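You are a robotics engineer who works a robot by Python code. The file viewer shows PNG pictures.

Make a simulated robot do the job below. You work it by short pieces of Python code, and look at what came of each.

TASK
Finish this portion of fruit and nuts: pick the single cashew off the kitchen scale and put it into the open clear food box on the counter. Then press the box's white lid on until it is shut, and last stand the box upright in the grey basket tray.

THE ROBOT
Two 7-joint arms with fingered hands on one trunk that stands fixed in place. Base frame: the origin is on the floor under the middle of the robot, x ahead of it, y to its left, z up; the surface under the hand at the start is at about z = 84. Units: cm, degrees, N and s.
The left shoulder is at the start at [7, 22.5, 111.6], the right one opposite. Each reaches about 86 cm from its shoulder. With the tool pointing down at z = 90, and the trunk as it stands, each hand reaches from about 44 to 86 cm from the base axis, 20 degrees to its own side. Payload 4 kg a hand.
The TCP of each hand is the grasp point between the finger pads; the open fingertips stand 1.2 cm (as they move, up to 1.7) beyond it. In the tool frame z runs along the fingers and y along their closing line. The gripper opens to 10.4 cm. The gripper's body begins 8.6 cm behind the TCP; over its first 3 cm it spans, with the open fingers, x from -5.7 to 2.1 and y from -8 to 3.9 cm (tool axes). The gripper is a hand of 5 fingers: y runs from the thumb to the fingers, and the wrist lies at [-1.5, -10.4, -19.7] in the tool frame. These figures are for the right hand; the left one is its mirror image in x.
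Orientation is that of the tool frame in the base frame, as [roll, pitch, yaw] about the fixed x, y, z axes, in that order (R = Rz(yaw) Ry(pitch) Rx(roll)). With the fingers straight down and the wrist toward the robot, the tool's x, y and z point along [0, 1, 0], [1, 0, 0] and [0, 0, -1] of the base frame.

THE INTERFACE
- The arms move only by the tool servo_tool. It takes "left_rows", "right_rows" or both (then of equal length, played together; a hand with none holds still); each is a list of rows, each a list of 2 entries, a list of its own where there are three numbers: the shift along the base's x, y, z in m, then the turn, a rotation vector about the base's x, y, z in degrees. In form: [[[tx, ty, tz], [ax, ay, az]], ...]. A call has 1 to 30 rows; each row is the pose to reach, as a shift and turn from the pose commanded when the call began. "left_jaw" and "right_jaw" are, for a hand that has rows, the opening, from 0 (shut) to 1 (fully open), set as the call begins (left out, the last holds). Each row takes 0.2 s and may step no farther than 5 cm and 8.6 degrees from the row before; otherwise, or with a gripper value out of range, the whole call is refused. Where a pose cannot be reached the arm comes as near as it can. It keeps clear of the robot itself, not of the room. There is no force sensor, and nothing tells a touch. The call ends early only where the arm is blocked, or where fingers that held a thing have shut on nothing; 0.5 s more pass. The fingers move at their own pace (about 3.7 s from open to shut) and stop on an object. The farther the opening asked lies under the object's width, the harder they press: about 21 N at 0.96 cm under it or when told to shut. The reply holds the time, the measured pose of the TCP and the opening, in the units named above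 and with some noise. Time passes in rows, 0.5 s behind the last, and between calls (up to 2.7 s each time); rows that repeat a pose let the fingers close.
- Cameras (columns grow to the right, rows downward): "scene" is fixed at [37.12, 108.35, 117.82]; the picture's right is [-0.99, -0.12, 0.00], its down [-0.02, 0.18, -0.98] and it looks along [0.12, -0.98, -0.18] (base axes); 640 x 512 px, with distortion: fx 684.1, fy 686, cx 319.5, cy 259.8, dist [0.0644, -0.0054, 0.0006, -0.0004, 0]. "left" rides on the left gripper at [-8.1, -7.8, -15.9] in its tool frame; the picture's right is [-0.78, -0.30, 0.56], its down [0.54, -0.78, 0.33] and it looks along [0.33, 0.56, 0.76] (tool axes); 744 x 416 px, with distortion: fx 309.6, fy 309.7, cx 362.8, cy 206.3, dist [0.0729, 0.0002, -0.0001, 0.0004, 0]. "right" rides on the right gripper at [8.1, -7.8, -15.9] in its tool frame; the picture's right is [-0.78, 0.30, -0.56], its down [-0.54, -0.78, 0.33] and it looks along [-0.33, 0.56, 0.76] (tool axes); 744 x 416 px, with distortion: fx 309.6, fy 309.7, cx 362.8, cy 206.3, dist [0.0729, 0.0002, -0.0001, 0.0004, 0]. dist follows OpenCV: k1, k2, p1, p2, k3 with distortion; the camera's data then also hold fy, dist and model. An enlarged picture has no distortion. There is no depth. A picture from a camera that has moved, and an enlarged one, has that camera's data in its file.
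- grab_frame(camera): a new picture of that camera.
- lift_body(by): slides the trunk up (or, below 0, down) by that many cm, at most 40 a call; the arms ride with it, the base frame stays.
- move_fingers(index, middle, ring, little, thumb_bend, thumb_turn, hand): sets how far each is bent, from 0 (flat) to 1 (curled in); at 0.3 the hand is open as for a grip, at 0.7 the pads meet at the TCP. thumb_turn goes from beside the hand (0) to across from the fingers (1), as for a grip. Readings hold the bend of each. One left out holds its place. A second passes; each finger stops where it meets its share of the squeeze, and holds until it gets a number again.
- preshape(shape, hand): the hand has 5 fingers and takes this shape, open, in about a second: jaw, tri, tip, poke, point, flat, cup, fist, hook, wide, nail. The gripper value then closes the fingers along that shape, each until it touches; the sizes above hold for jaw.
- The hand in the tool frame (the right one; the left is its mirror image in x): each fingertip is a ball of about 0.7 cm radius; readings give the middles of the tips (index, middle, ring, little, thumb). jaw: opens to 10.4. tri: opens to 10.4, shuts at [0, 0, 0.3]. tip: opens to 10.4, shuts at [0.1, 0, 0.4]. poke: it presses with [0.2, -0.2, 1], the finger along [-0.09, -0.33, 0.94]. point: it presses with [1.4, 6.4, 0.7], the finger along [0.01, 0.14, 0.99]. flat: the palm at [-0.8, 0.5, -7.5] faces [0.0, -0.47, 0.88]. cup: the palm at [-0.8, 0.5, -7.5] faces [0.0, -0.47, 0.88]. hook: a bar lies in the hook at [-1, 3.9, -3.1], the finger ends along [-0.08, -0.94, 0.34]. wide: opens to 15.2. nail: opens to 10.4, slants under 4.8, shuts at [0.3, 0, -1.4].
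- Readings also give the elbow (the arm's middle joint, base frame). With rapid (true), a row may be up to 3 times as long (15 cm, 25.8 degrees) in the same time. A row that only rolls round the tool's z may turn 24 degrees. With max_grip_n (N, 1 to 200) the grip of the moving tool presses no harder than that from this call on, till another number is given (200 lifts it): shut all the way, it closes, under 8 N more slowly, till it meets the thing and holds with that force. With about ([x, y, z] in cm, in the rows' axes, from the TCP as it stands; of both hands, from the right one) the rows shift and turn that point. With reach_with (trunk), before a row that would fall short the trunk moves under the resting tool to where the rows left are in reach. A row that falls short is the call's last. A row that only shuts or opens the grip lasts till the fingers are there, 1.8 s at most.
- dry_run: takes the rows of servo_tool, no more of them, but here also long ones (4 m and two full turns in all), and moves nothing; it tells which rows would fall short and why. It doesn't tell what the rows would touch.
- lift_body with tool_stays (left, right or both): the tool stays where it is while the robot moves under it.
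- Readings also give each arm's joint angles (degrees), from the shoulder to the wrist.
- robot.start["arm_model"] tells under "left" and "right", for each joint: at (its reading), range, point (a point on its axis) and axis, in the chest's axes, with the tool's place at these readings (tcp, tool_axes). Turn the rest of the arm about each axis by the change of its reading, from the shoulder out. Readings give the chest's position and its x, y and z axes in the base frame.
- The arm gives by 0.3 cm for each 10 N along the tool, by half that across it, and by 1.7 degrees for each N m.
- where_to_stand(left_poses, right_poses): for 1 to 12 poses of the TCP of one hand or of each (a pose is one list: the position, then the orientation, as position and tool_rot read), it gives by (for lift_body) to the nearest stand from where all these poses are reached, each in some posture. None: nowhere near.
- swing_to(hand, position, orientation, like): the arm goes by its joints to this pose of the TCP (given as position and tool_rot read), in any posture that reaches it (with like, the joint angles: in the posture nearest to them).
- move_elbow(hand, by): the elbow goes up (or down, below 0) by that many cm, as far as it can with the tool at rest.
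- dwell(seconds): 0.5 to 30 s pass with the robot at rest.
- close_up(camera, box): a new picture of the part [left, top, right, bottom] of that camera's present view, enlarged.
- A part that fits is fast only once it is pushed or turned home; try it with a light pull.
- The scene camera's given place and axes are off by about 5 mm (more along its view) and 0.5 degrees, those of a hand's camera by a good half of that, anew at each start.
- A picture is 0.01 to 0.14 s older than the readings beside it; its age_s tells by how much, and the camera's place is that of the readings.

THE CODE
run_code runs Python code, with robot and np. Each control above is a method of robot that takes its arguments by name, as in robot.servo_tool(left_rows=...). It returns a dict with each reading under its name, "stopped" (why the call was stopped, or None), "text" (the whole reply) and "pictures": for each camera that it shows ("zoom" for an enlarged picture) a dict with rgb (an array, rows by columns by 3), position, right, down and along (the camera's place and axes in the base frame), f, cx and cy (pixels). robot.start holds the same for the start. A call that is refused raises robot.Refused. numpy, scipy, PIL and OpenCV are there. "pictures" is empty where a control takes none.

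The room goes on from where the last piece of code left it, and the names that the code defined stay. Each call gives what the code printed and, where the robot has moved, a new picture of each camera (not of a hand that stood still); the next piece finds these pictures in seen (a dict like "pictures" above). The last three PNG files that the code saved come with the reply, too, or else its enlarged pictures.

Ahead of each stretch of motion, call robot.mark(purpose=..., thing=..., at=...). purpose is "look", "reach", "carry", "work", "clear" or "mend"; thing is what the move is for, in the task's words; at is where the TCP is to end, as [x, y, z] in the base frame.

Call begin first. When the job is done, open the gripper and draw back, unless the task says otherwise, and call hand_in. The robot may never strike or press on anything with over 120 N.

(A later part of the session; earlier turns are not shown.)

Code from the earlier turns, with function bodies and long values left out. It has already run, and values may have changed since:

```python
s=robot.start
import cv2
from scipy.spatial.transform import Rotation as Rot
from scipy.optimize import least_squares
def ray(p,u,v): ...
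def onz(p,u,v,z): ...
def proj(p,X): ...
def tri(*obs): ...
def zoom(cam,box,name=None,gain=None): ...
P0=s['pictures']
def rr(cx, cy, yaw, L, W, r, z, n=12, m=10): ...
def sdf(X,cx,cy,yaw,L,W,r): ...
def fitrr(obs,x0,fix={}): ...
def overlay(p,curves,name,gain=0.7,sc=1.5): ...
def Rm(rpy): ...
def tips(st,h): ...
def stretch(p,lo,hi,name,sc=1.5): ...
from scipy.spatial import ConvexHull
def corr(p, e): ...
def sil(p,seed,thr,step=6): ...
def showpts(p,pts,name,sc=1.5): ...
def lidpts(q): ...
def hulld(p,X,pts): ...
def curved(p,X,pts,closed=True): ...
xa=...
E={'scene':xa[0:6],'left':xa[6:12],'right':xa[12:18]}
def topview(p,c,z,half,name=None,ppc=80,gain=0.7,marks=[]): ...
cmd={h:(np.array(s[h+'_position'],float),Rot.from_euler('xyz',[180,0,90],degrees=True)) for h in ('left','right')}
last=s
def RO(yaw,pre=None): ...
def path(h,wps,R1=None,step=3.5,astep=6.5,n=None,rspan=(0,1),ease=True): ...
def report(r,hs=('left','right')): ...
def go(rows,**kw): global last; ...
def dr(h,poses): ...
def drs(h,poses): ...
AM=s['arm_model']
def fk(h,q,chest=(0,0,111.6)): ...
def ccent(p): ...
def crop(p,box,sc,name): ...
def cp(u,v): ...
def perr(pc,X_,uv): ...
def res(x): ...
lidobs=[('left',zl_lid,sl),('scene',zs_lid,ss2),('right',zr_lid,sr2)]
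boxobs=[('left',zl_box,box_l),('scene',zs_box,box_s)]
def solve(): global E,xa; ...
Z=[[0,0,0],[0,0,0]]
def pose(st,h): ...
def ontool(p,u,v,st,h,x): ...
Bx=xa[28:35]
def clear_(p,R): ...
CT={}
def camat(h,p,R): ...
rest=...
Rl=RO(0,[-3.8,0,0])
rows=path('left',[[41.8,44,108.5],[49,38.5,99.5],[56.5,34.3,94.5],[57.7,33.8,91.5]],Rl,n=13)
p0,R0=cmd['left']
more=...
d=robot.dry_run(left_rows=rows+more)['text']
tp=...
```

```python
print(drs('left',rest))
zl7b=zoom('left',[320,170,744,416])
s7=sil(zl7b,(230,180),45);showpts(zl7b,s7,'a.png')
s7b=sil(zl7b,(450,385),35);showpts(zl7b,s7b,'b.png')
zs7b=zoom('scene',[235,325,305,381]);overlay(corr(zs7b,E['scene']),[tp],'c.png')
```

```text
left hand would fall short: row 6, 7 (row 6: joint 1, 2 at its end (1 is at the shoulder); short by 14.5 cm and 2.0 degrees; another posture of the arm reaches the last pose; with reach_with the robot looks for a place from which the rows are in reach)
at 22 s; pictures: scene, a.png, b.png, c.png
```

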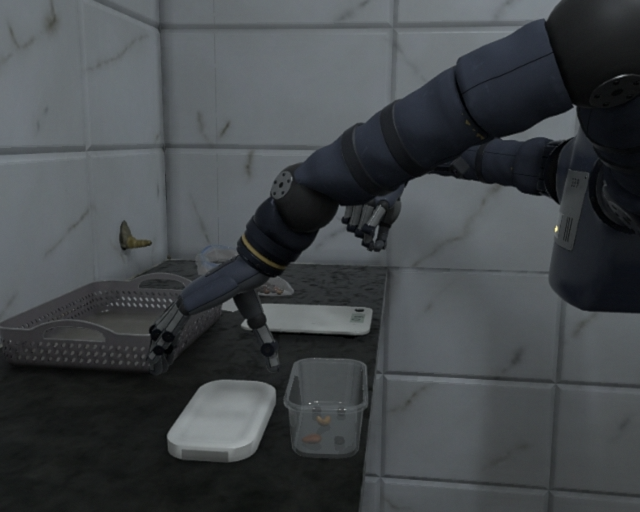

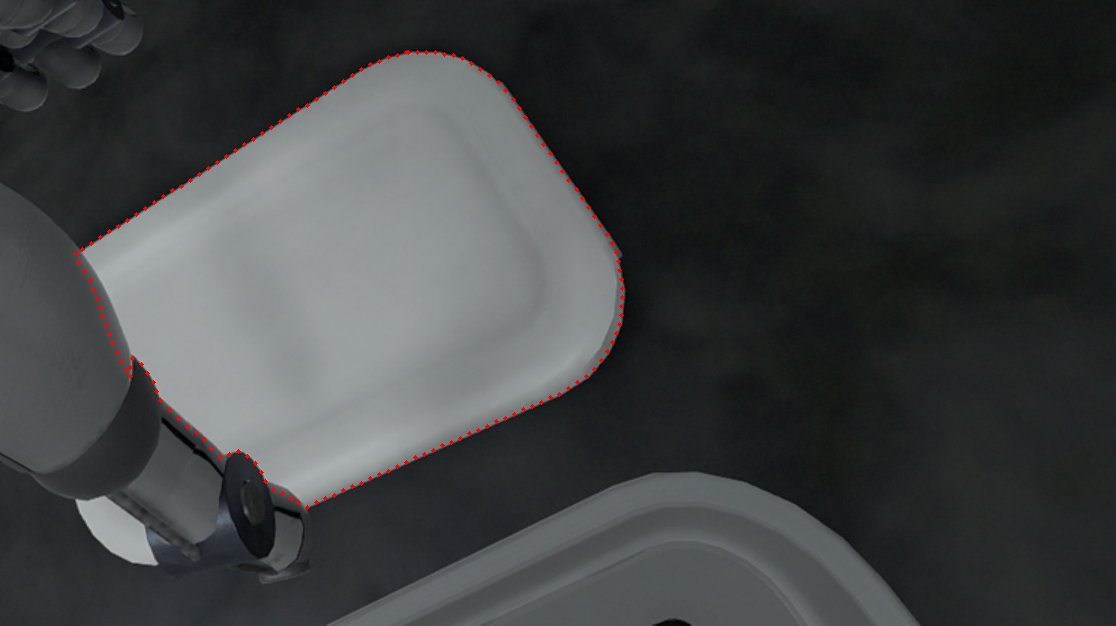

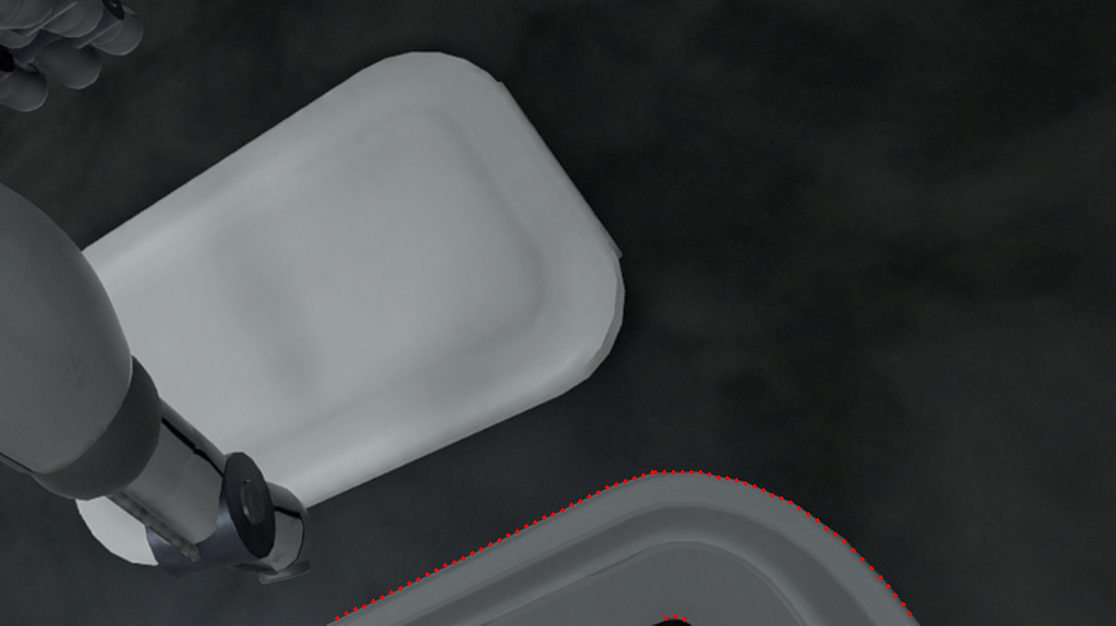

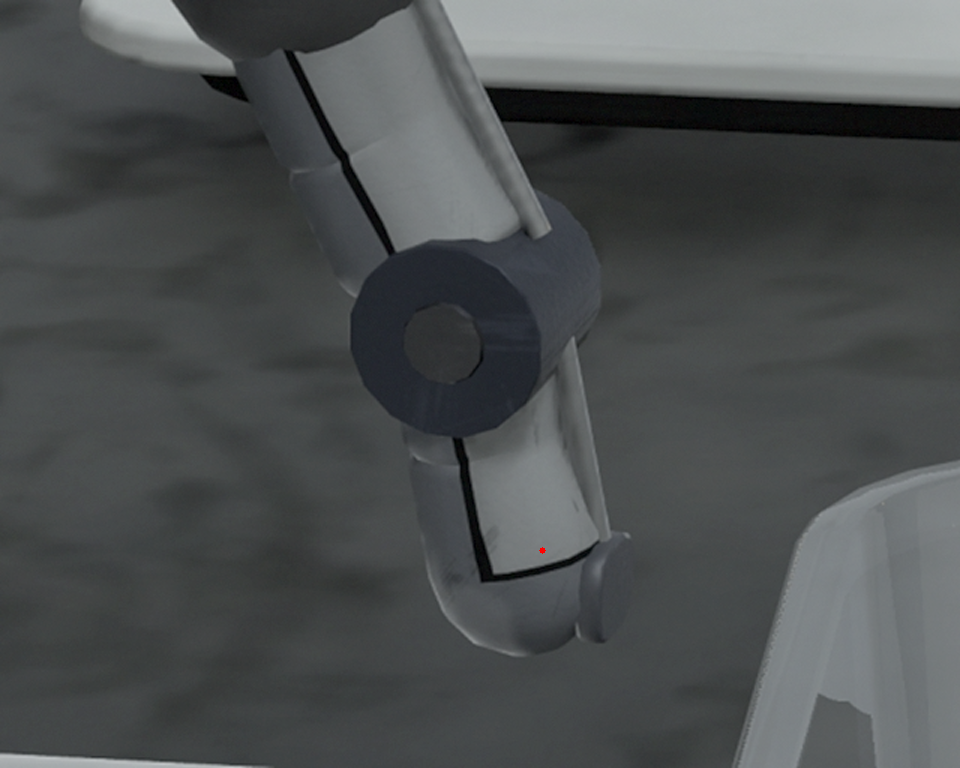

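```python
def ik(h,p,R,q0,ez=None,chest=(0,0,111.6)):
    lo,hi=np.array(AM[h]['range']).T
    def f(q):
        t,M,P=fk(h,q,chest)
        r=list(t-p)+list(Rot.from_matrix(M@R.as_matrix().T).as_rotvec(degrees=True)*0.5)
        r+=list(1e-3*(q-q0))
        if ez is not None: r.append(0.1*(P[3][2]-ez))
        return r
    o=least_squares(f,np.clip(q0,lo+.1,hi-.1),bounds=(lo,hi));return o.x,np.linalg.norm(o.fun[:6])
def swingpath(h,qa,qb,n=9):
    for u in np.linspace(0,1,n):
        t,M,P=fk(h,qa+(qb-qa)*u);print('  ',t,Rot.from_matrix(M@RO(0).as_matrix().T).as_rotvec(degrees=True).round(1),'elbow',P[3].round())
q=np.array(last['left_joint angles']);print(fk('left',q)[0])
qa,e=ik('left',[57.2,33.8,94],RO(0),q,124);print(qa,e)
for ez in (104,108,110):
    qb,e=ik('left',[45.3,33.3,94],RO(4),np.array([30,78,-30,125,100,-40,50.]),ez);print('to',qb,e);swingpath('left',qa,qb)
qa2,e=ik('left',[45.3,33.3,98],RO(4),q,120);print(qa2,e)
qb2,e=ik('left',[78,8,98],RO(-2),np.array([90,10,-90,45,120,-40,80.]),114);print(qb2,e);swingpath('left',qa2,qb2)
s7c=s7[~((s7[:,0]<208)&(s7[:,1]>163))&~((s7[:,0]>332)&(s7[:,1]<174))]
s7c=np.vstack([s7c,np.array([(77,505),(82,521),(92,538),(107,551),(127,561),(146,565)])/1.5])
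lidobs.append(('left',zl7b,s7c));boxobs.append(('left',zl7b,s7b[s7b[:,1]<408][::3]))
solve()
```

```text
[57.75 33.95 91.66]
[-43.81 122.78  32.69 105.75  79.29 -41.12  50.78] 5.1627415496846285e-05
to [ 27.33  74.11 -15.91 131.09  59.3  -83.67  47.48] 0.00015164547846726562
   [57.2 33.8 94. ] [-0. -0. -0.] elbow [ 21.  50. 124.]
   [54.63 38.4  95.15] [ 2.3 -0.   4.7] elbow [ 17.  52. 123.]
   [51.92 41.5  95.52] [3.3 0.4 8.6] elbow [ 14.  53. 122.]
   [49.45 43.08 95.23] [ 3.2  1.  11.3] elbow [ 11.  54. 119.]
   [47.49 43.21 94.56] [ 2.4  1.6 12.7] elbow [ 10.  55. 116.]
   [46.17 42.07 93.83] [ 1.4  2.  12.5] elbow [  9.  55. 113.]
   [45.46 39.86 93.35] [ 0.4  2.  10.9] elbow [  9.  55. 110.]
   [45.24 36.84 93.36] [-0.2  1.4  8. ] elbow [ 11.  55. 107.]
   [45.3 33.3 94. ] [-0.  0.  4.] elbow [ 13.  54. 104.]
to [ 41.69  80.86 -33.87 131.09  61.64 -76.88  51.38] 0.0003194884827725063
   [57.2 33.8 94. ] [-0. -0. -0.] elbow [ 21.  50. 124.]
   [54.63 38.74 95.42] [ 2.6 -0.3  5.2] elbow [ 17.  51. 124.]
   [51.85 42.09 95.95] [ 3.5 -0.1  9.5] elbow [ 14.  53. 123.]
   [49.31 43.78 95.69] [ 3.2  0.4 12.6] elbow [ 11.  54. 121.]
   [47.32 43.89 94.96] [ 2.1  1.  14. ] elbow [  9.  55. 118.]
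   [46.04 42.59 94.12] [ 0.8  1.5 13.8] elbow [  8.  55. 115.]
   [45.41 40.17 93.54] [-0.3  1.6 11.9] elbow [  9.  55. 112.]
   [45.24 36.95 93.46] [-0.7  1.1  8.6] elbow [ 10.  55. 110.]
   [45.3 33.3 94. ] [-0. -0.  4.] elbow [ 12.  55. 108.]
to [ 59.54  83.44 -53.42 131.09  62.61 -73.59  53.17] 0.0006937924410959569
   [57.2 33.8 94. ] [-0. -0. -0.] elbow [ 21.  50. 124.]
   [54.5  39.49 95.77] [ 3.  -0.6  6. ] elbow [ 17.  51. 124.]
   [51.48 43.32 96.42] [ 3.8 -0.6 11.1] elbow [ 13.  53. 124.]
   [48.74 45.19 96.07] [ 3.1 -0.1 14.6] elbow [ 10.  54. 122.]
   [46.71 45.16 95.12] [ 1.5  0.5 16.2] elbow [  8.  55. 119.]
   [45.55 43.51 94.08] [-0.3  1.1 15.7] elbow [  7.  55. 116.]
   [45.12 40.65 93.4 ] [-1.5  1.4 13.3] elbow [  8.  55. 113.]
   [45.15 37.08 93.35] [-1.6  1.   9.2] elbow [ 10.  55. 111.]
   [45.3 33.3 94. ] [-0. -0.  4.] elbow [ 12.  55. 110.]
[-15.34 104.92  21.27 129.99  73.99 -61.83  57.17] 0.00032189555231416163
[ 93.8    5.16 -83.49  35.05  68.4  -64.52  30.94] 0.0005103162135584346
   [45.3 33.3 98. ] [0. 0. 4.] elbow [ 11.  54. 120.]
   [48.71 40.63 96.87] [-10.6  -2.   17. ] elbow [  9.  55. 113.]
   [51.87 44.01 92.59] [-21.2  -0.7  24.7] elbow [ 10.  55. 106.]
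   [56.14 42.24 87.27] [-29.7   3.   26.7] elbow [ 14.  53. 101.]
   [61.37 35.98 83.32] [-34.2   7.7  23.5] elbow [21. 49. 97.]
   [66.53 27.28 82.15] [-33.2  11.4  16.9] elbow [28. 44. 98.]
   [70.93 18.68 84.05] [-26.5  12.1   9. ] elbow [ 34.  38. 101.]
   [74.71 12.07 89.08] [-14.9   8.5   2.1] elbow [ 39.  31. 107.]
   [78.  8. 98.] [-0. -0. -2.] elbow [ 40.  23. 114.]
cost 19.166443487947333
{'scene': array([-0.1 , -0.34,  0.91, -0.13, -0.07, -0.45]), 'left': array([ 0.2 , -0.16,  0.09, -0.23,  0.08,  0.33]), 'right': array([ 0.17, -0.11,  0.59, -0.45,  0.25, -0.31])}
lid [56.99 33.82 84.72 -3.58 -0.08 89.91 16.88  9.69  2.98  1.51]
box [45.14 33.17 93.86 16.13  9.05  2.67 90.09]
[49.47 -2.82 86.23] [0.04 0.04 0.06]
[51.81 -5.32 85.83] [0. 0.]
[45.64 -7.11 85.82] [0.02 0.01 0.03]
[43.27 -7.08 85.83] [0.02 0.02 0.01]
[ 45.63 -13.08  85.8 ] [0.01 0.01]
[44.84 -6.08 85.8 ] [0.04 0.04 0.05]
[46.39 37.28 84.97] [0.01 0.01]
[43.39 37.03 84.86] [0. 0.]
[46.82 29.24 84.93] [0. 0.]
[43.8  29.18 84.92] [0.02 0.02]
scene [-0.02  0.01]
scene [ 0.02 -0.17]
right [-0.03  0.01]
right [-0.01  0.02]
scene [0.06 0.01]
scene [-0.13  0.03]
at 22 s; pictures: none, as the robot has not moved
```

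```python
rows=path('left',[[57.3,33.65,88.2],[57.08,33.6,85.5]],n=6)
r=go({'left':rows})
zs8=zoom('scene',[140,300,390,500],'a.png',0.7)
if not r['stopped']:
    r=go({'left':[Z]},left_jaw=0.5,max_grip_n=15)
    st8=last;print(tips(last,'left'))
    zs8=zoom('scene',[140,330,320,474],'b.png',0.7);zr8=zoom('right',[230,0,510,180],'c.png',0.7)
```

```text
t 23.1 stopped None
left [57.1, 33.76, 85.5] [-179.7, 3.5, 89.8] gap 11.32 cmd [57.08 33.6  85.5 ] [180.    3.8  90. ]
  tips [[-0.67, 6.33, -0.02], [1.11, 6.31, 0.21], [2.8, 6.38, -0.24], [4.38, 6.18, -2.16], [-0.08, -6.44, -0.11]] bend [0.29, 0.28, 0.27, 0.25, 0.38, 0.97]
  q [-52.8, 125.6, 26.3, 103.8, 67.7, -27.0, 63.5] elbow [24.0, 48.59, 122.15] chest [0.02, -0.05, 111.6]
TEXT ["left joints allow a turn about the tool's z of: [10.0, -90.0]"]
t 24.4 stopped None
left [57.05, 33.78, 85.65] [-179.8, 3.5, 89.8] gap 9.19 cmd [57.08 33.6  85.5 ] [180.    3.8  90. ]
  tips [[-0.64, 5.0, 0.42], [1.14, 5.02, 0.4], [2.76, 5.24, 0.01], [4.15, 4.38, -1.23], [-0.07, -5.94, 0.18]] bend [0.37, 0.36, 0.36, 0.44, 0.19, 0.98]
  q [-52.6, 125.6, 26.2, 103.8, 68.0, -27.1, 63.2] elbow [23.8, 48.59, 122.38] chest [-0.02, -0.06, 111.6]
TEXT ["left joints allow a turn about the tool's z of: [10.0, -90.0]"]
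[[62.05 33.1  85.25]
 [62.07 34.87 85.16]
 [62.3  36.51 85.45]
 [61.45 37.98 86.61]
 [51.11 33.72 85.5 ]]
at 24 s; pictures: scene, left, a.png, b.png, c.png
```

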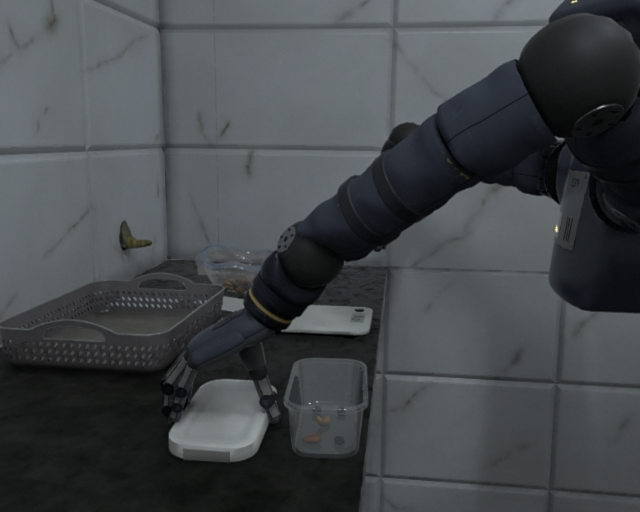

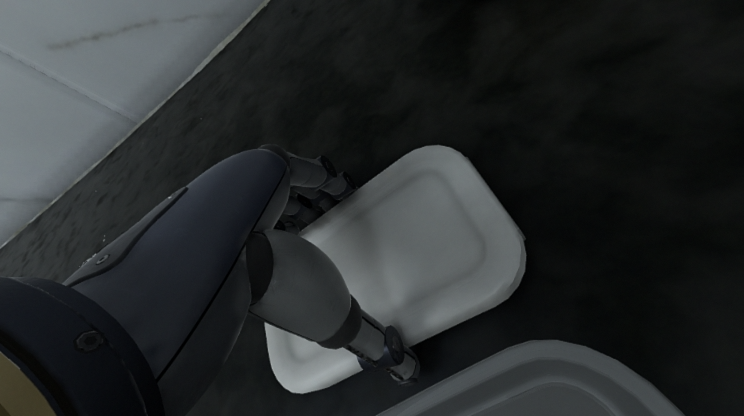

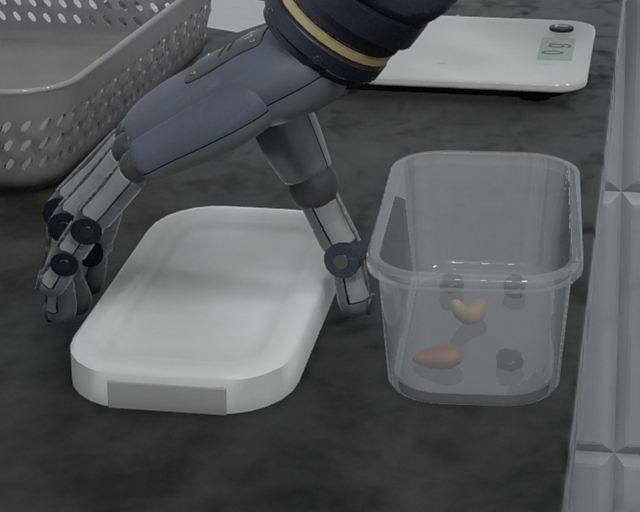

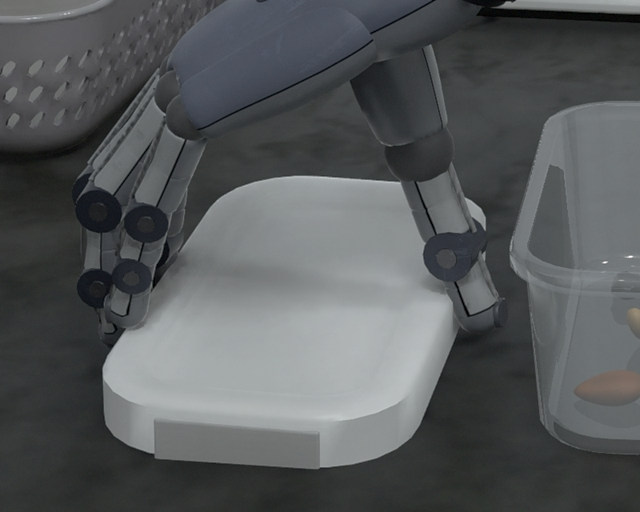

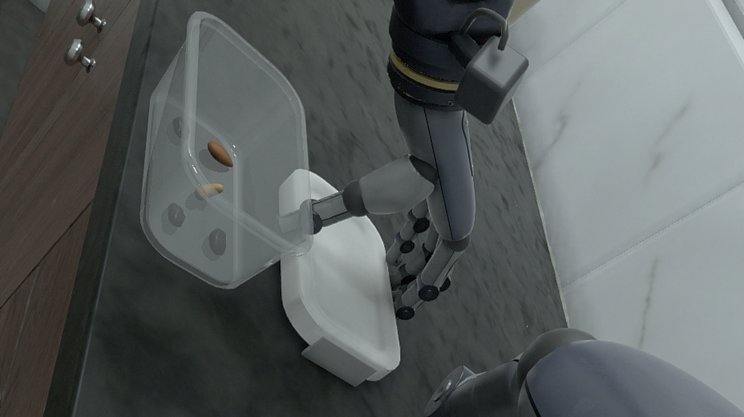

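```python
robot.mark(purpose='carry',thing='white lid',at=[45.6,33.2,90.0])
r=go({'left':path('left',[[57.3,33.6,87.3]],RO(0,[-2.5,0,0]),n=3)})
st9=last;print(tips(last,'left'))
zs9=zoom('scene',[140,330,320,474],'a.png',0.7);zr9=zoom('right',[310,50,470,180],'b.png',0.7)
```

```text
t 25.4 stopped None
left [57.3, 33.62, 87.4] [-179.8, 2.6, 90.0] gap 9.12 cmd [57.3 33.6 87.3] [180.    2.5  90. ]
  tips [[-0.61, 5.1, 0.25], [1.14, 5.02, 0.4], [2.76, 5.24, 0.01], [4.18, 4.35, -1.3], [-0.14, -5.82, 0.24]] bend [0.36, 0.36, 0.36, 0.45, 0.17, 0.98]
  q [-49.7, 126.2, 25.8, 104.5, 70.5, -29.0, 61.7] elbow [23.51, 48.79, 123.24] chest [0.03, -0.05, 111.59]
TEXT ["left joints allow a turn about the tool's z of: [10.0, -90.0]"]
[[62.4  33.   87.16]
 [62.32 34.74 86.93]
 [62.54 36.38 87.25]
 [61.65 37.85 88.49]
 [51.48 33.47 87.19]]
at 25 s; pictures: scene, left, a.png, b.png
```

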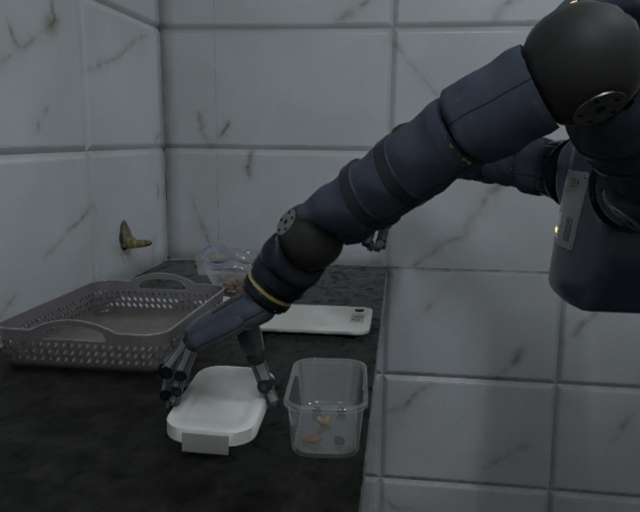

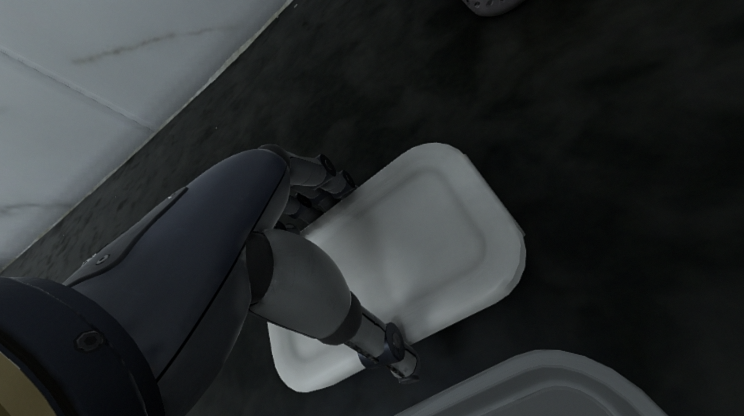

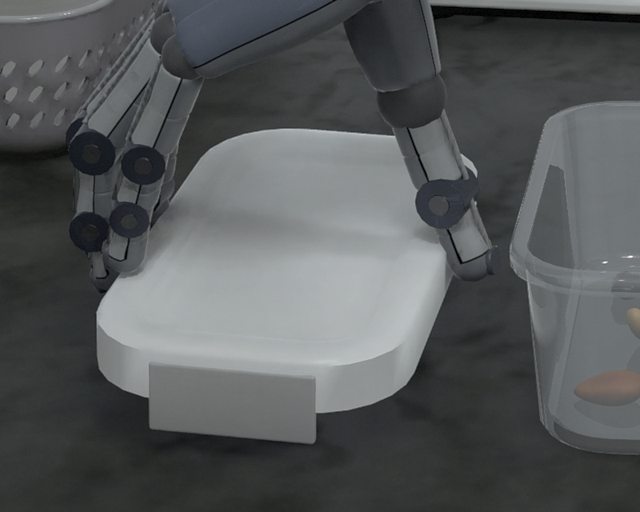

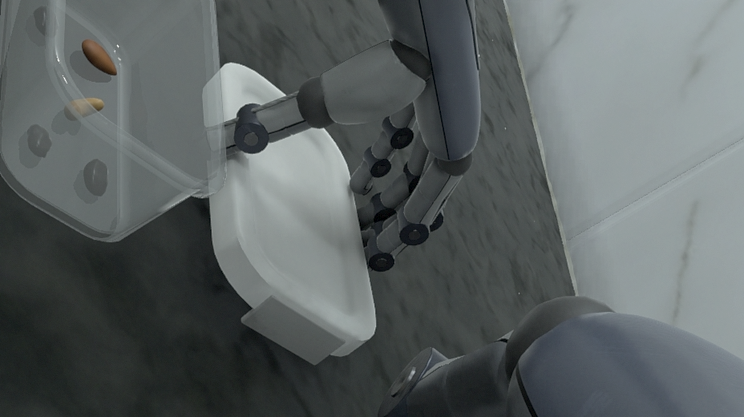

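```python
LD=xa[24:28].copy()
def lidmodel(c,R,dims=None,n=10,m=1):
    L,W,r_,H=LD if dims is None else dims
    base=rr(0,0,90,L,W,r_,0,n=n,m=m);return c+R.apply(base),c+R.apply(base+[0,0,H])
def edgepts(p,X,win=0.35,minc=12,spacing=8,mask=None):
    # search along the normals of the model's hull for the strongest bright->dark edge
    g=cv2.GaussianBlur(p['rgb'].astype(np.float32).mean(2),(0,0),0.8);uv=proj(p,X);h=ConvexHull(uv);V=uv[h.vertices]
    w=win*p['f']/((X.mean(0)-p['position'])@p['along']);out=[];cen=V.mean(0)
    ts=np.arange(-w,w,0.5)
    for a,b in zip(V,np.roll(V,-1,0)):
        L=np.linalg.norm(b-a);n_=np.array([(b-a)[1],-(b-a)[0]])/L
        if n_@(a-cen)<0:n_=-n_
        k=max(1,int(round(L/spacing)))
        for f_ in (np.arange(k)+.5)/k:
            c=a+(b-a)*f_;S=(c+ts[:,None]*n_).astype(np.float32)
            if S.min()<1 or S[:,0].max()>g.shape[1]-2 or S[:,1].max()>g.shape[0]-2: continue
            v=cv2.remap(g,S[None,:,0],S[None,:,1],cv2.INTER_LINEAR)[0];d=v[:-6]-v[6:];j=d.argmax()
            if d[j]>minc and 0<j<len(d)-1:
                q=S[j+3]
                if mask is None or not any(l<=q[0]<=r_ and t<=q[1]<=b_ for l,t,r_,b_ in mask): out.append(q)
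    return np.array(out)
def fitlid(views,c0,R0,wins=(0.5,0.25,0.15)):
    c,R=np.array(c0,float),R0
    for w in wins:
        X=np.vstack(lidmodel(c,R));ob=[(p,edgepts(p,X,w,mask=mk)) for p,mk in views]
        def f(x):
            X=np.vstack(lidmodel(c+x[:3],Rot.from_rotvec(x[3:],degrees=True)*R))
            return np.concatenate([hulld(p,X,pts) for p,pts in ob if len(pts)])
        o=least_squares(f,np.zeros(6),loss='cauchy',f_scale=0.06,diff_step=None,x_scale=[1,1,1,5,5,5]);c=c+o.x[:3];R=Rot.from_rotvec(o.x[3:],degrees=True)*R
    print('lid',c,R.as_rotvec(degrees=True),'med res',np.median(abs(o.fun)).round(3),[len(x[1]) for x in ob])
    return c,R
zl9=zoom('left',[220,120,620,416])
V9=[(corr(zs9,E['scene']),[(145,395,320,450),(60,120,175,300),(400,100,500,290)]),(corr(zl9,E['left']),[]),(corr(zr9,E['right']),[(235,305,335,370),(320,100,450,275),(190,110,240,210)])]
c9,R9=fitlid(V9,[56.9,33.7,86.3],Rot.from_rotvec([-2.5,0,0],degrees=True))
t,R=pose(last,'left');print('in tool',R.T@(c9-t),(Rot.from_matrix(R.T)*R9*RO(0)).as_rotvec(degrees=True))
for (p,_),n_ in zip(V9[:2],('a.png','b.png')): overlay(p,lidmodel(c9,R9,m=8),n_)
zoom('scene',[235,360,305,416],'c.png',0.7);
```

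```text
lid [57.19 33.61 86.41] [-3.75 -2.22  1.  ] med res 0.017 [73, 107, 32]
in tool [ 0.03 -0.1   0.99] [-2.44 -1.15 -0.95]
at 25 s; pictures: a.png, b.png, c.png
```

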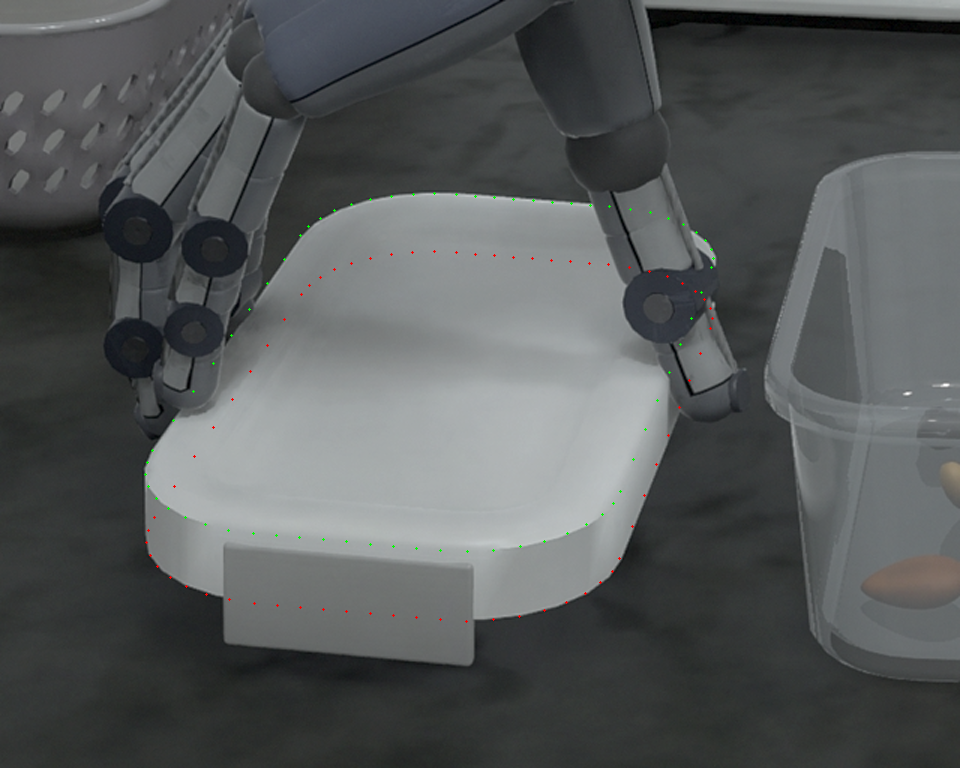

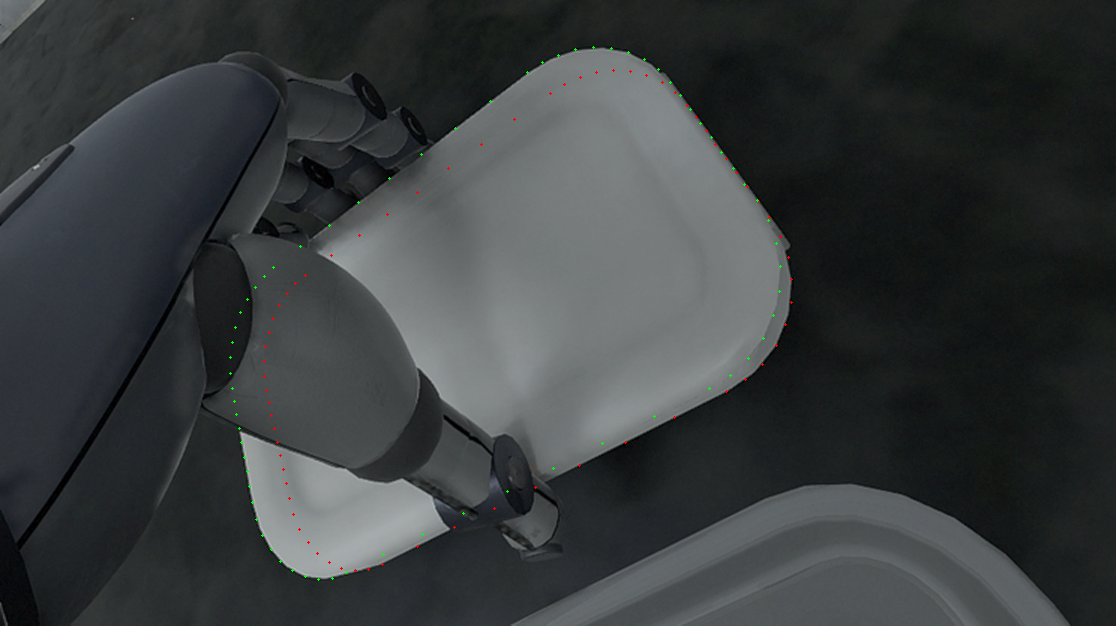

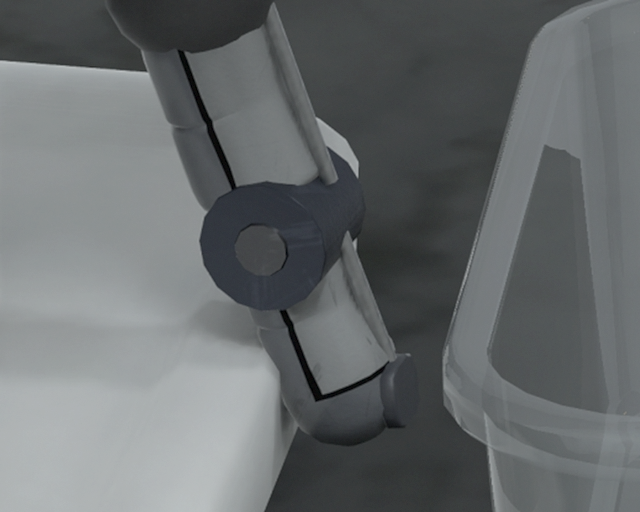

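```python
Rt9=Rot.from_euler('xyz',last['left_tool_rot'],degrees=True)
Rlev=R9.inv()*Rt9
r=go({'left':path('left',[[57.4,33.7,91],[56.6,34.5,94]],Rlev,n=4)})
st10=last;print(tips(last,'left'))
def lid_in_world(st,cin,Rin):
    t=np.array(st['left_position']);R=Rot.from_euler('xyz',st['left_tool_rot'],degrees=True);return t+R.apply(cin),R*Rin
def lid_in_tool(st,c,Rw):
    t=np.array(st['left_position']);R=Rot.from_euler('xyz',st['left_tool_rot'],degrees=True);cin,Rin=R.inv().apply(c-t),R.inv()*Rw
    print('in tool',cin,(Rin*RO(0)).as_rotvec(degrees=True));return cin,Rin
cin,Rin=lid_in_tool(st9,c9,R9)
zl10=zoom('left',[220,120,620,416]);zs10=zoom('scene',[140,280,320,424])
c,R_=lid_in_world(last,cin,Rin)
V=[(corr(zs10,E['scene']),[]),(corr(zl10,E['left']),[])]
c10,R10=fitlid(V,c,R_,wins=(0.3,0.15));cin,Rin=lid_in_tool(last,c10,R10)
for (p,_),n_ in zip(V,('a.png','b.png')): overlay(p,lidmodel(c10,R10,m=8),n_)
```

```text
t 26.7 stopped None
left [56.62, 34.47, 94.24] [-177.4, -1.2, 88.8] gap 9.6 cmd [56.6 34.5 94. ] [-177.55   -1.13   89.02]
  tips [[-0.61, 5.1, 0.25], [1.11, 5.18, 0.39], [2.76, 5.24, 0.01], [4.18, 4.35, -1.3], [-0.03, -5.67, 0.22]] bend [0.36, 0.36, 0.36, 0.45, 0.34, 0.98]
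  q [-38.8, 127.3, 24.9, 104.7, 87.1, -38.0, 46.0] elbow [21.23, 48.48, 126.58] chest [0.03, -0.05, 111.59]
TEXT ["left joints allow a turn about the tool's z of: [110.0, -110.0]"]
[[61.69 33.76 93.75]
 [61.8  35.48 93.64]
 [61.91 37.12 94.05]
 [61.11 38.53 95.43]
 [50.95 34.56 94.28]]
in tool [ 0.03 -0.1   0.99] [-2.44 -1.15 -0.95]
lid [56.36 34.42 93.28] [-0.36  1.2  -0.54] med res 0.023 [84, 108]
in tool [-0.08 -0.22  0.97] [-1.39 -1.59 -0.61]
at 27 s; pictures: scene, left, a.png, b.png
```

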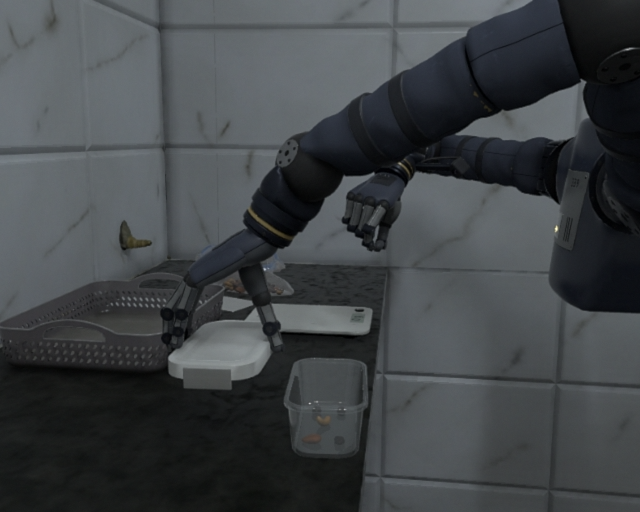

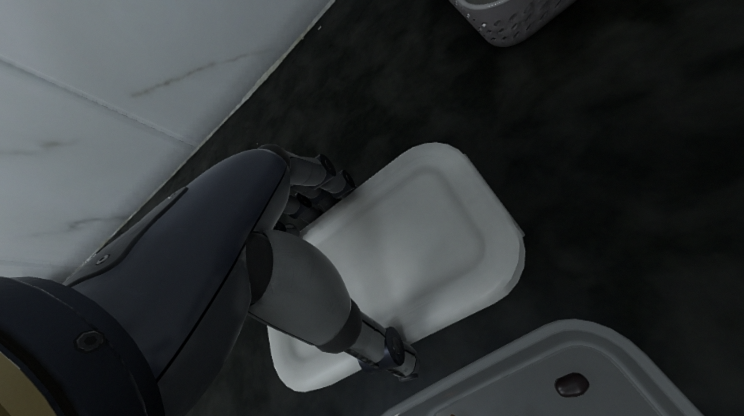

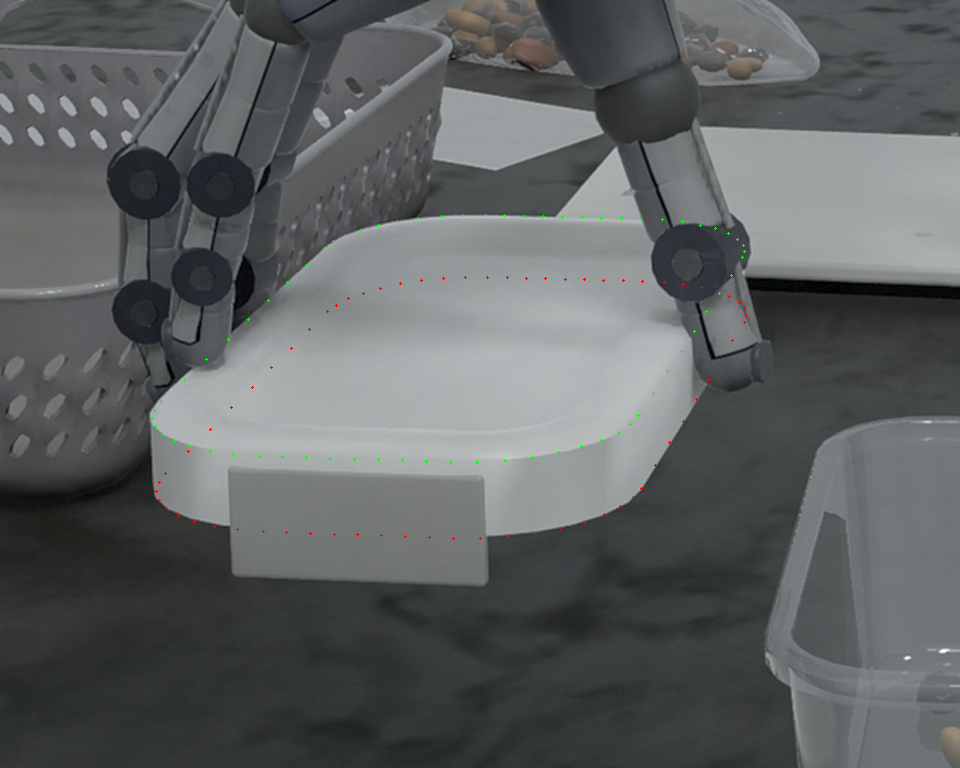

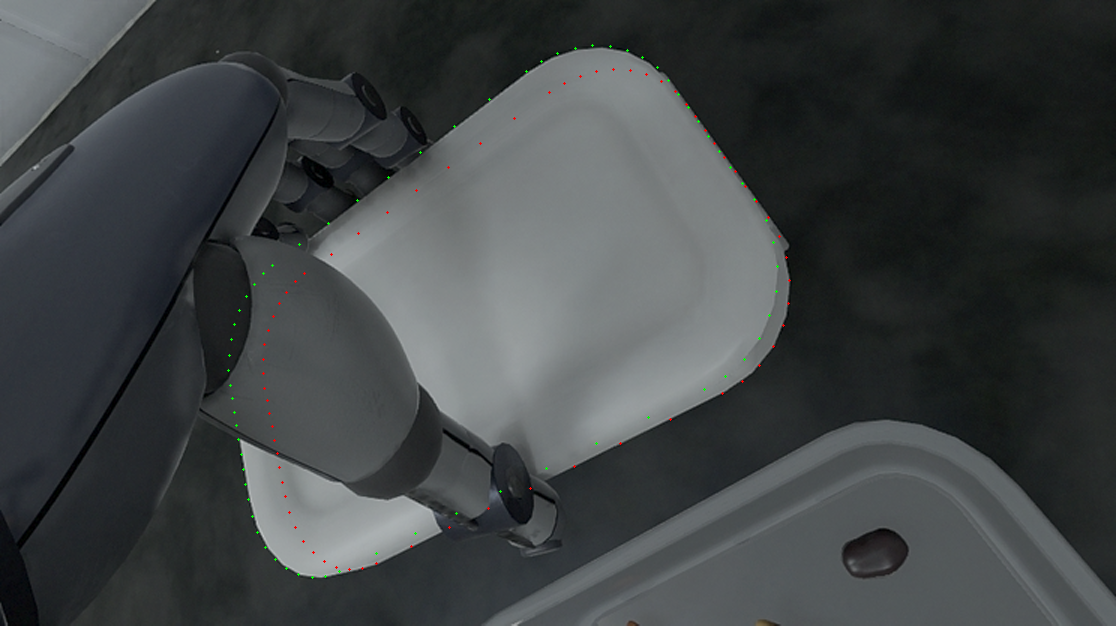

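```python
Bx=xa[28:35].copy()
Rdes=Rot.from_euler('z',Bx[2]-90,degrees=True)
Rh=Rdes*Rin.inv();ph=np.array([Bx[0],Bx[1],93.0])-Rh.apply(cin);print(ph,Rh.as_euler('xyz',degrees=True))
qa=np.array(last['left_joint angles'])
for ez in (97,100,103):
    qb,e=ik('left',ph,Rh,np.array([30,70,-20,130,60,-80,50.]),ez);print('to',qb,e);swingpath('left',qa,qb)
```

```text
[45.37 33.23 93.96] [-178.6    -1.58   93.23]
to [ 24.47  59.4   -5.59 130.27  53.31 -98.48  38.11] 7.193018013755755e-05
   [56.57 34.46 94.22] [ 1.2  2.6 -1. ] elbow [ 21.  48. 127.]
   [53.61 39.43 95.14] [3.2 3.  3.7] elbow [ 17.  51. 125.]
   [50.61 42.64 95.14] [4.1 3.7 7.4] elbow [ 13.  53. 122.]
   [48.02 44.15 94.48] [4.  4.5 9.8] elbow [ 11.  55. 118.]
   [46.14 44.1  93.53] [ 3.4  5.2 10.8] elbow [  9.  55. 114.]
   [45.06 42.71 92.7 ] [ 2.5  5.4 10.5] elbow [  9.  55. 109.]
   [44.73 40.25 92.34] [1.8 4.9 8.9] elbow [ 10.  55. 104.]
   [44.93 37.   92.71] [1.4 3.6 6.4] elbow [ 12.  53. 100.]
   [45.37 33.23 93.96] [1.5 1.4 3.2] elbow [16. 51. 97.]
to [ 26.4   65.64 -10.69 130.27  56.32 -93.04  41.96] 5.656230801087639e-05
   [56.57 34.46 94.22] [ 1.2  2.6 -1. ] elbow [ 21.  48. 127.]
   [53.68 39.26 95.19] [3.1 2.9 3.8] elbow [ 17.  51. 125.]
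   [50.75 42.37 95.26] [3.8 3.6 7.6] elbow [ 14.  53. 123.]
   [48.2  43.84 94.69] [ 3.6  4.4 10.1] elbow [ 11.  54. 119.]
   [46.32 43.8  93.8 ] [ 2.9  5.  11.2] elbow [  9.  55. 115.]
   [45.21 42.46 92.99] [ 2.1  5.3 10.9] elbow [  9.  55. 111.]
   [44.81 40.07 92.59] [1.4 4.8 9.3] elbow [ 10.  55. 107.]
   [44.96 36.9  92.87] [1.2 3.6 6.6] elbow [ 12.  54. 103.]
   [45.37 33.23 93.96] [1.5 1.4 3.2] elbow [ 15.  52. 100.]
to [ 30.33  71.38 -17.53 130.27  58.8  -87.76  45.31] 2.485526792122288e-05
   [56.57 34.46 94.22] [ 1.2  2.6 -1. ] elbow [ 21.  48. 127.]
   [53.74 39.23 95.28] [3.1 2.8 4. ] elbow [ 17.  51. 126.]
   [50.85 42.33 95.45] [3.7 3.4 7.9] elbow [ 14.  53. 123.]
   [48.31 43.81 94.94] [ 3.4  4.1 10.6] elbow [ 11.  54. 121.]
   [46.43 43.77 94.09] [ 2.6  4.7 11.8] elbow [  9.  55. 117.]
   [45.29 42.43 93.27] [ 1.7  5.  11.5] elbow [  9.  55. 113.]
   [44.87 40.04 92.82] [1.  4.7 9.8] elbow [ 10.  55. 109.]
   [44.98 36.88 93.01] [0.9 3.5 6.9] elbow [ 11.  55. 106.]
   [45.37 33.23 93.96] [1.5 1.4 3.2] elbow [ 14.  54. 103.]
at 27 s; pictures: none, as the robot has not moved
```

```python
ph[2]=94.8
qb,e=ik('left',ph,Rh,np.array([30,70,-20,130,60,-80,50.]),103.5);print(qb)
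robot.mark(purpose='carry',thing='white lid',at=[float(ph[0]),float(ph[1]),89.8])
r=robot.swing_to(hand='left',position=[float(a) for a in ph],orientation=[float(a) for a in Rh.as_euler('xyz',degrees=True)],like=[float(a) for a in qb])
last=r;cmd['left']=(ph.copy(),Rh);report(r,['left']);print(r['text'][:300])
st11=last
zl11=zoom('left',[220,120,620,416]);zs11=zoom('scene',[220,290,435,462]);zr11=zoom('right',[220,0,450,135])
c,R_=lid_in_world(last,cin,Rin)
V=[(corr(zs11,E['scene']),[]),(corr(zl11,E['left']),[]),(corr(zr11,E['right']),[])]
for (p,_),n_ in zip(V,('a.png','b.png','c.png')): overlay(p,[*lidmodel(c,R_,m=8),rr(*Bx)],n_)
```

```text
[ 32.86  71.83 -18.65 130.12  60.15 -88.48  45.43]
Traceback (most recent call last):
  File "code36", line 5, in <module>
    r=robot.swing_to(hand='left',position=[float(a) for a in ph],orientation=[float(a) for a in Rh.as_euler('xyz',degrees=True)],like=[float(a) for a in qb])
Refused: it found no way there; nothing moved
at 27 s; pictures: scene
```

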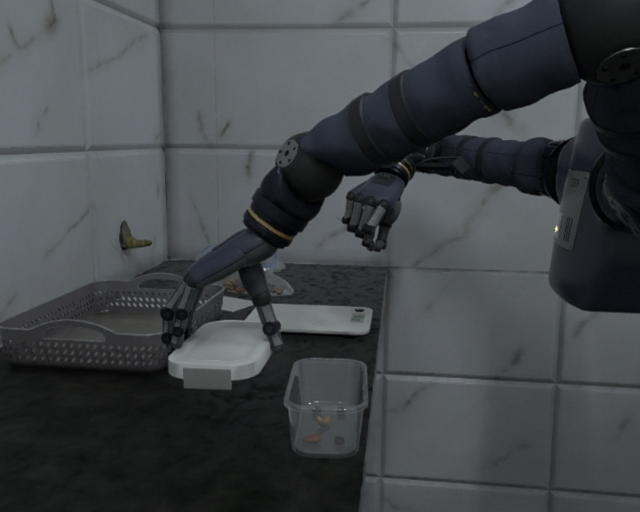

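```python
done=False
for z,ez in ((94.8,107),(94.8,110),(97,104),(97,109),(99,108)):
    ph[2]=z
    qb,e=ik('left',ph,Rh,np.array([40,75,-30,130,60,-80,50.]),ez);print(z,ez,qb,e)
    try:
        r=robot.swing_to(hand='left',position=[float(a) for a in ph],orientation=[float(a) for a in Rh.as_euler('xyz',degrees=True)],like=[float(a) for a in qb])
        done=True;break
    except robot.Refused as ex: print(ex)
if done:
    last=r;cmd['left']=(ph.copy(),Rh);report(r,['left'])
    st11=last
    zl11=zoom('left',[220,120,620,416]);zs11=zoom('scene',[220,290,435,462]);zr11=zoom('right',[220,0,450,135])
    c,R_=lid_in_world(last,cin,Rin)
    V=[(corr(zs11,E['scene']),[]),(corr(zl11,E['left']),[]),(corr(zr11,E['right']),[])]
    for (p,_),n_ in zip(V,('a.png','b.png','c.png')): overlay(p,[*lidmodel(c,R_,m=8),rr(*Bx)],n_)
```

```text
94.8 107 [ 43.8   77.8  -32.79 130.12  62.64 -82.35  48.78] 5.616612252324316e-05
t 29.8 stopped None
left [45.34, 33.17, 94.78] [-178.6, -1.5, 93.3] gap 9.49 cmd [45.37 33.23 94.8 ] [-178.6    -1.58   93.23]
  tips [[-0.61, 5.1, 0.25], [1.02, 5.17, 0.4], [2.76, 5.21, -0.05], [4.18, 4.35, -1.3], [0.06, -5.68, 0.21]] bend [0.37, 0.36, 0.36, 0.45, 0.31, 0.98]
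  q [42.8, 77.3, -31.3, 130.1, 62.7, -83.1, 48.6] elbow [13.97, 54.35, 106.49] chest [0.06, 0.06, 111.58]
at 30 s; pictures: scene, left, a.png, b.png, c.png
```

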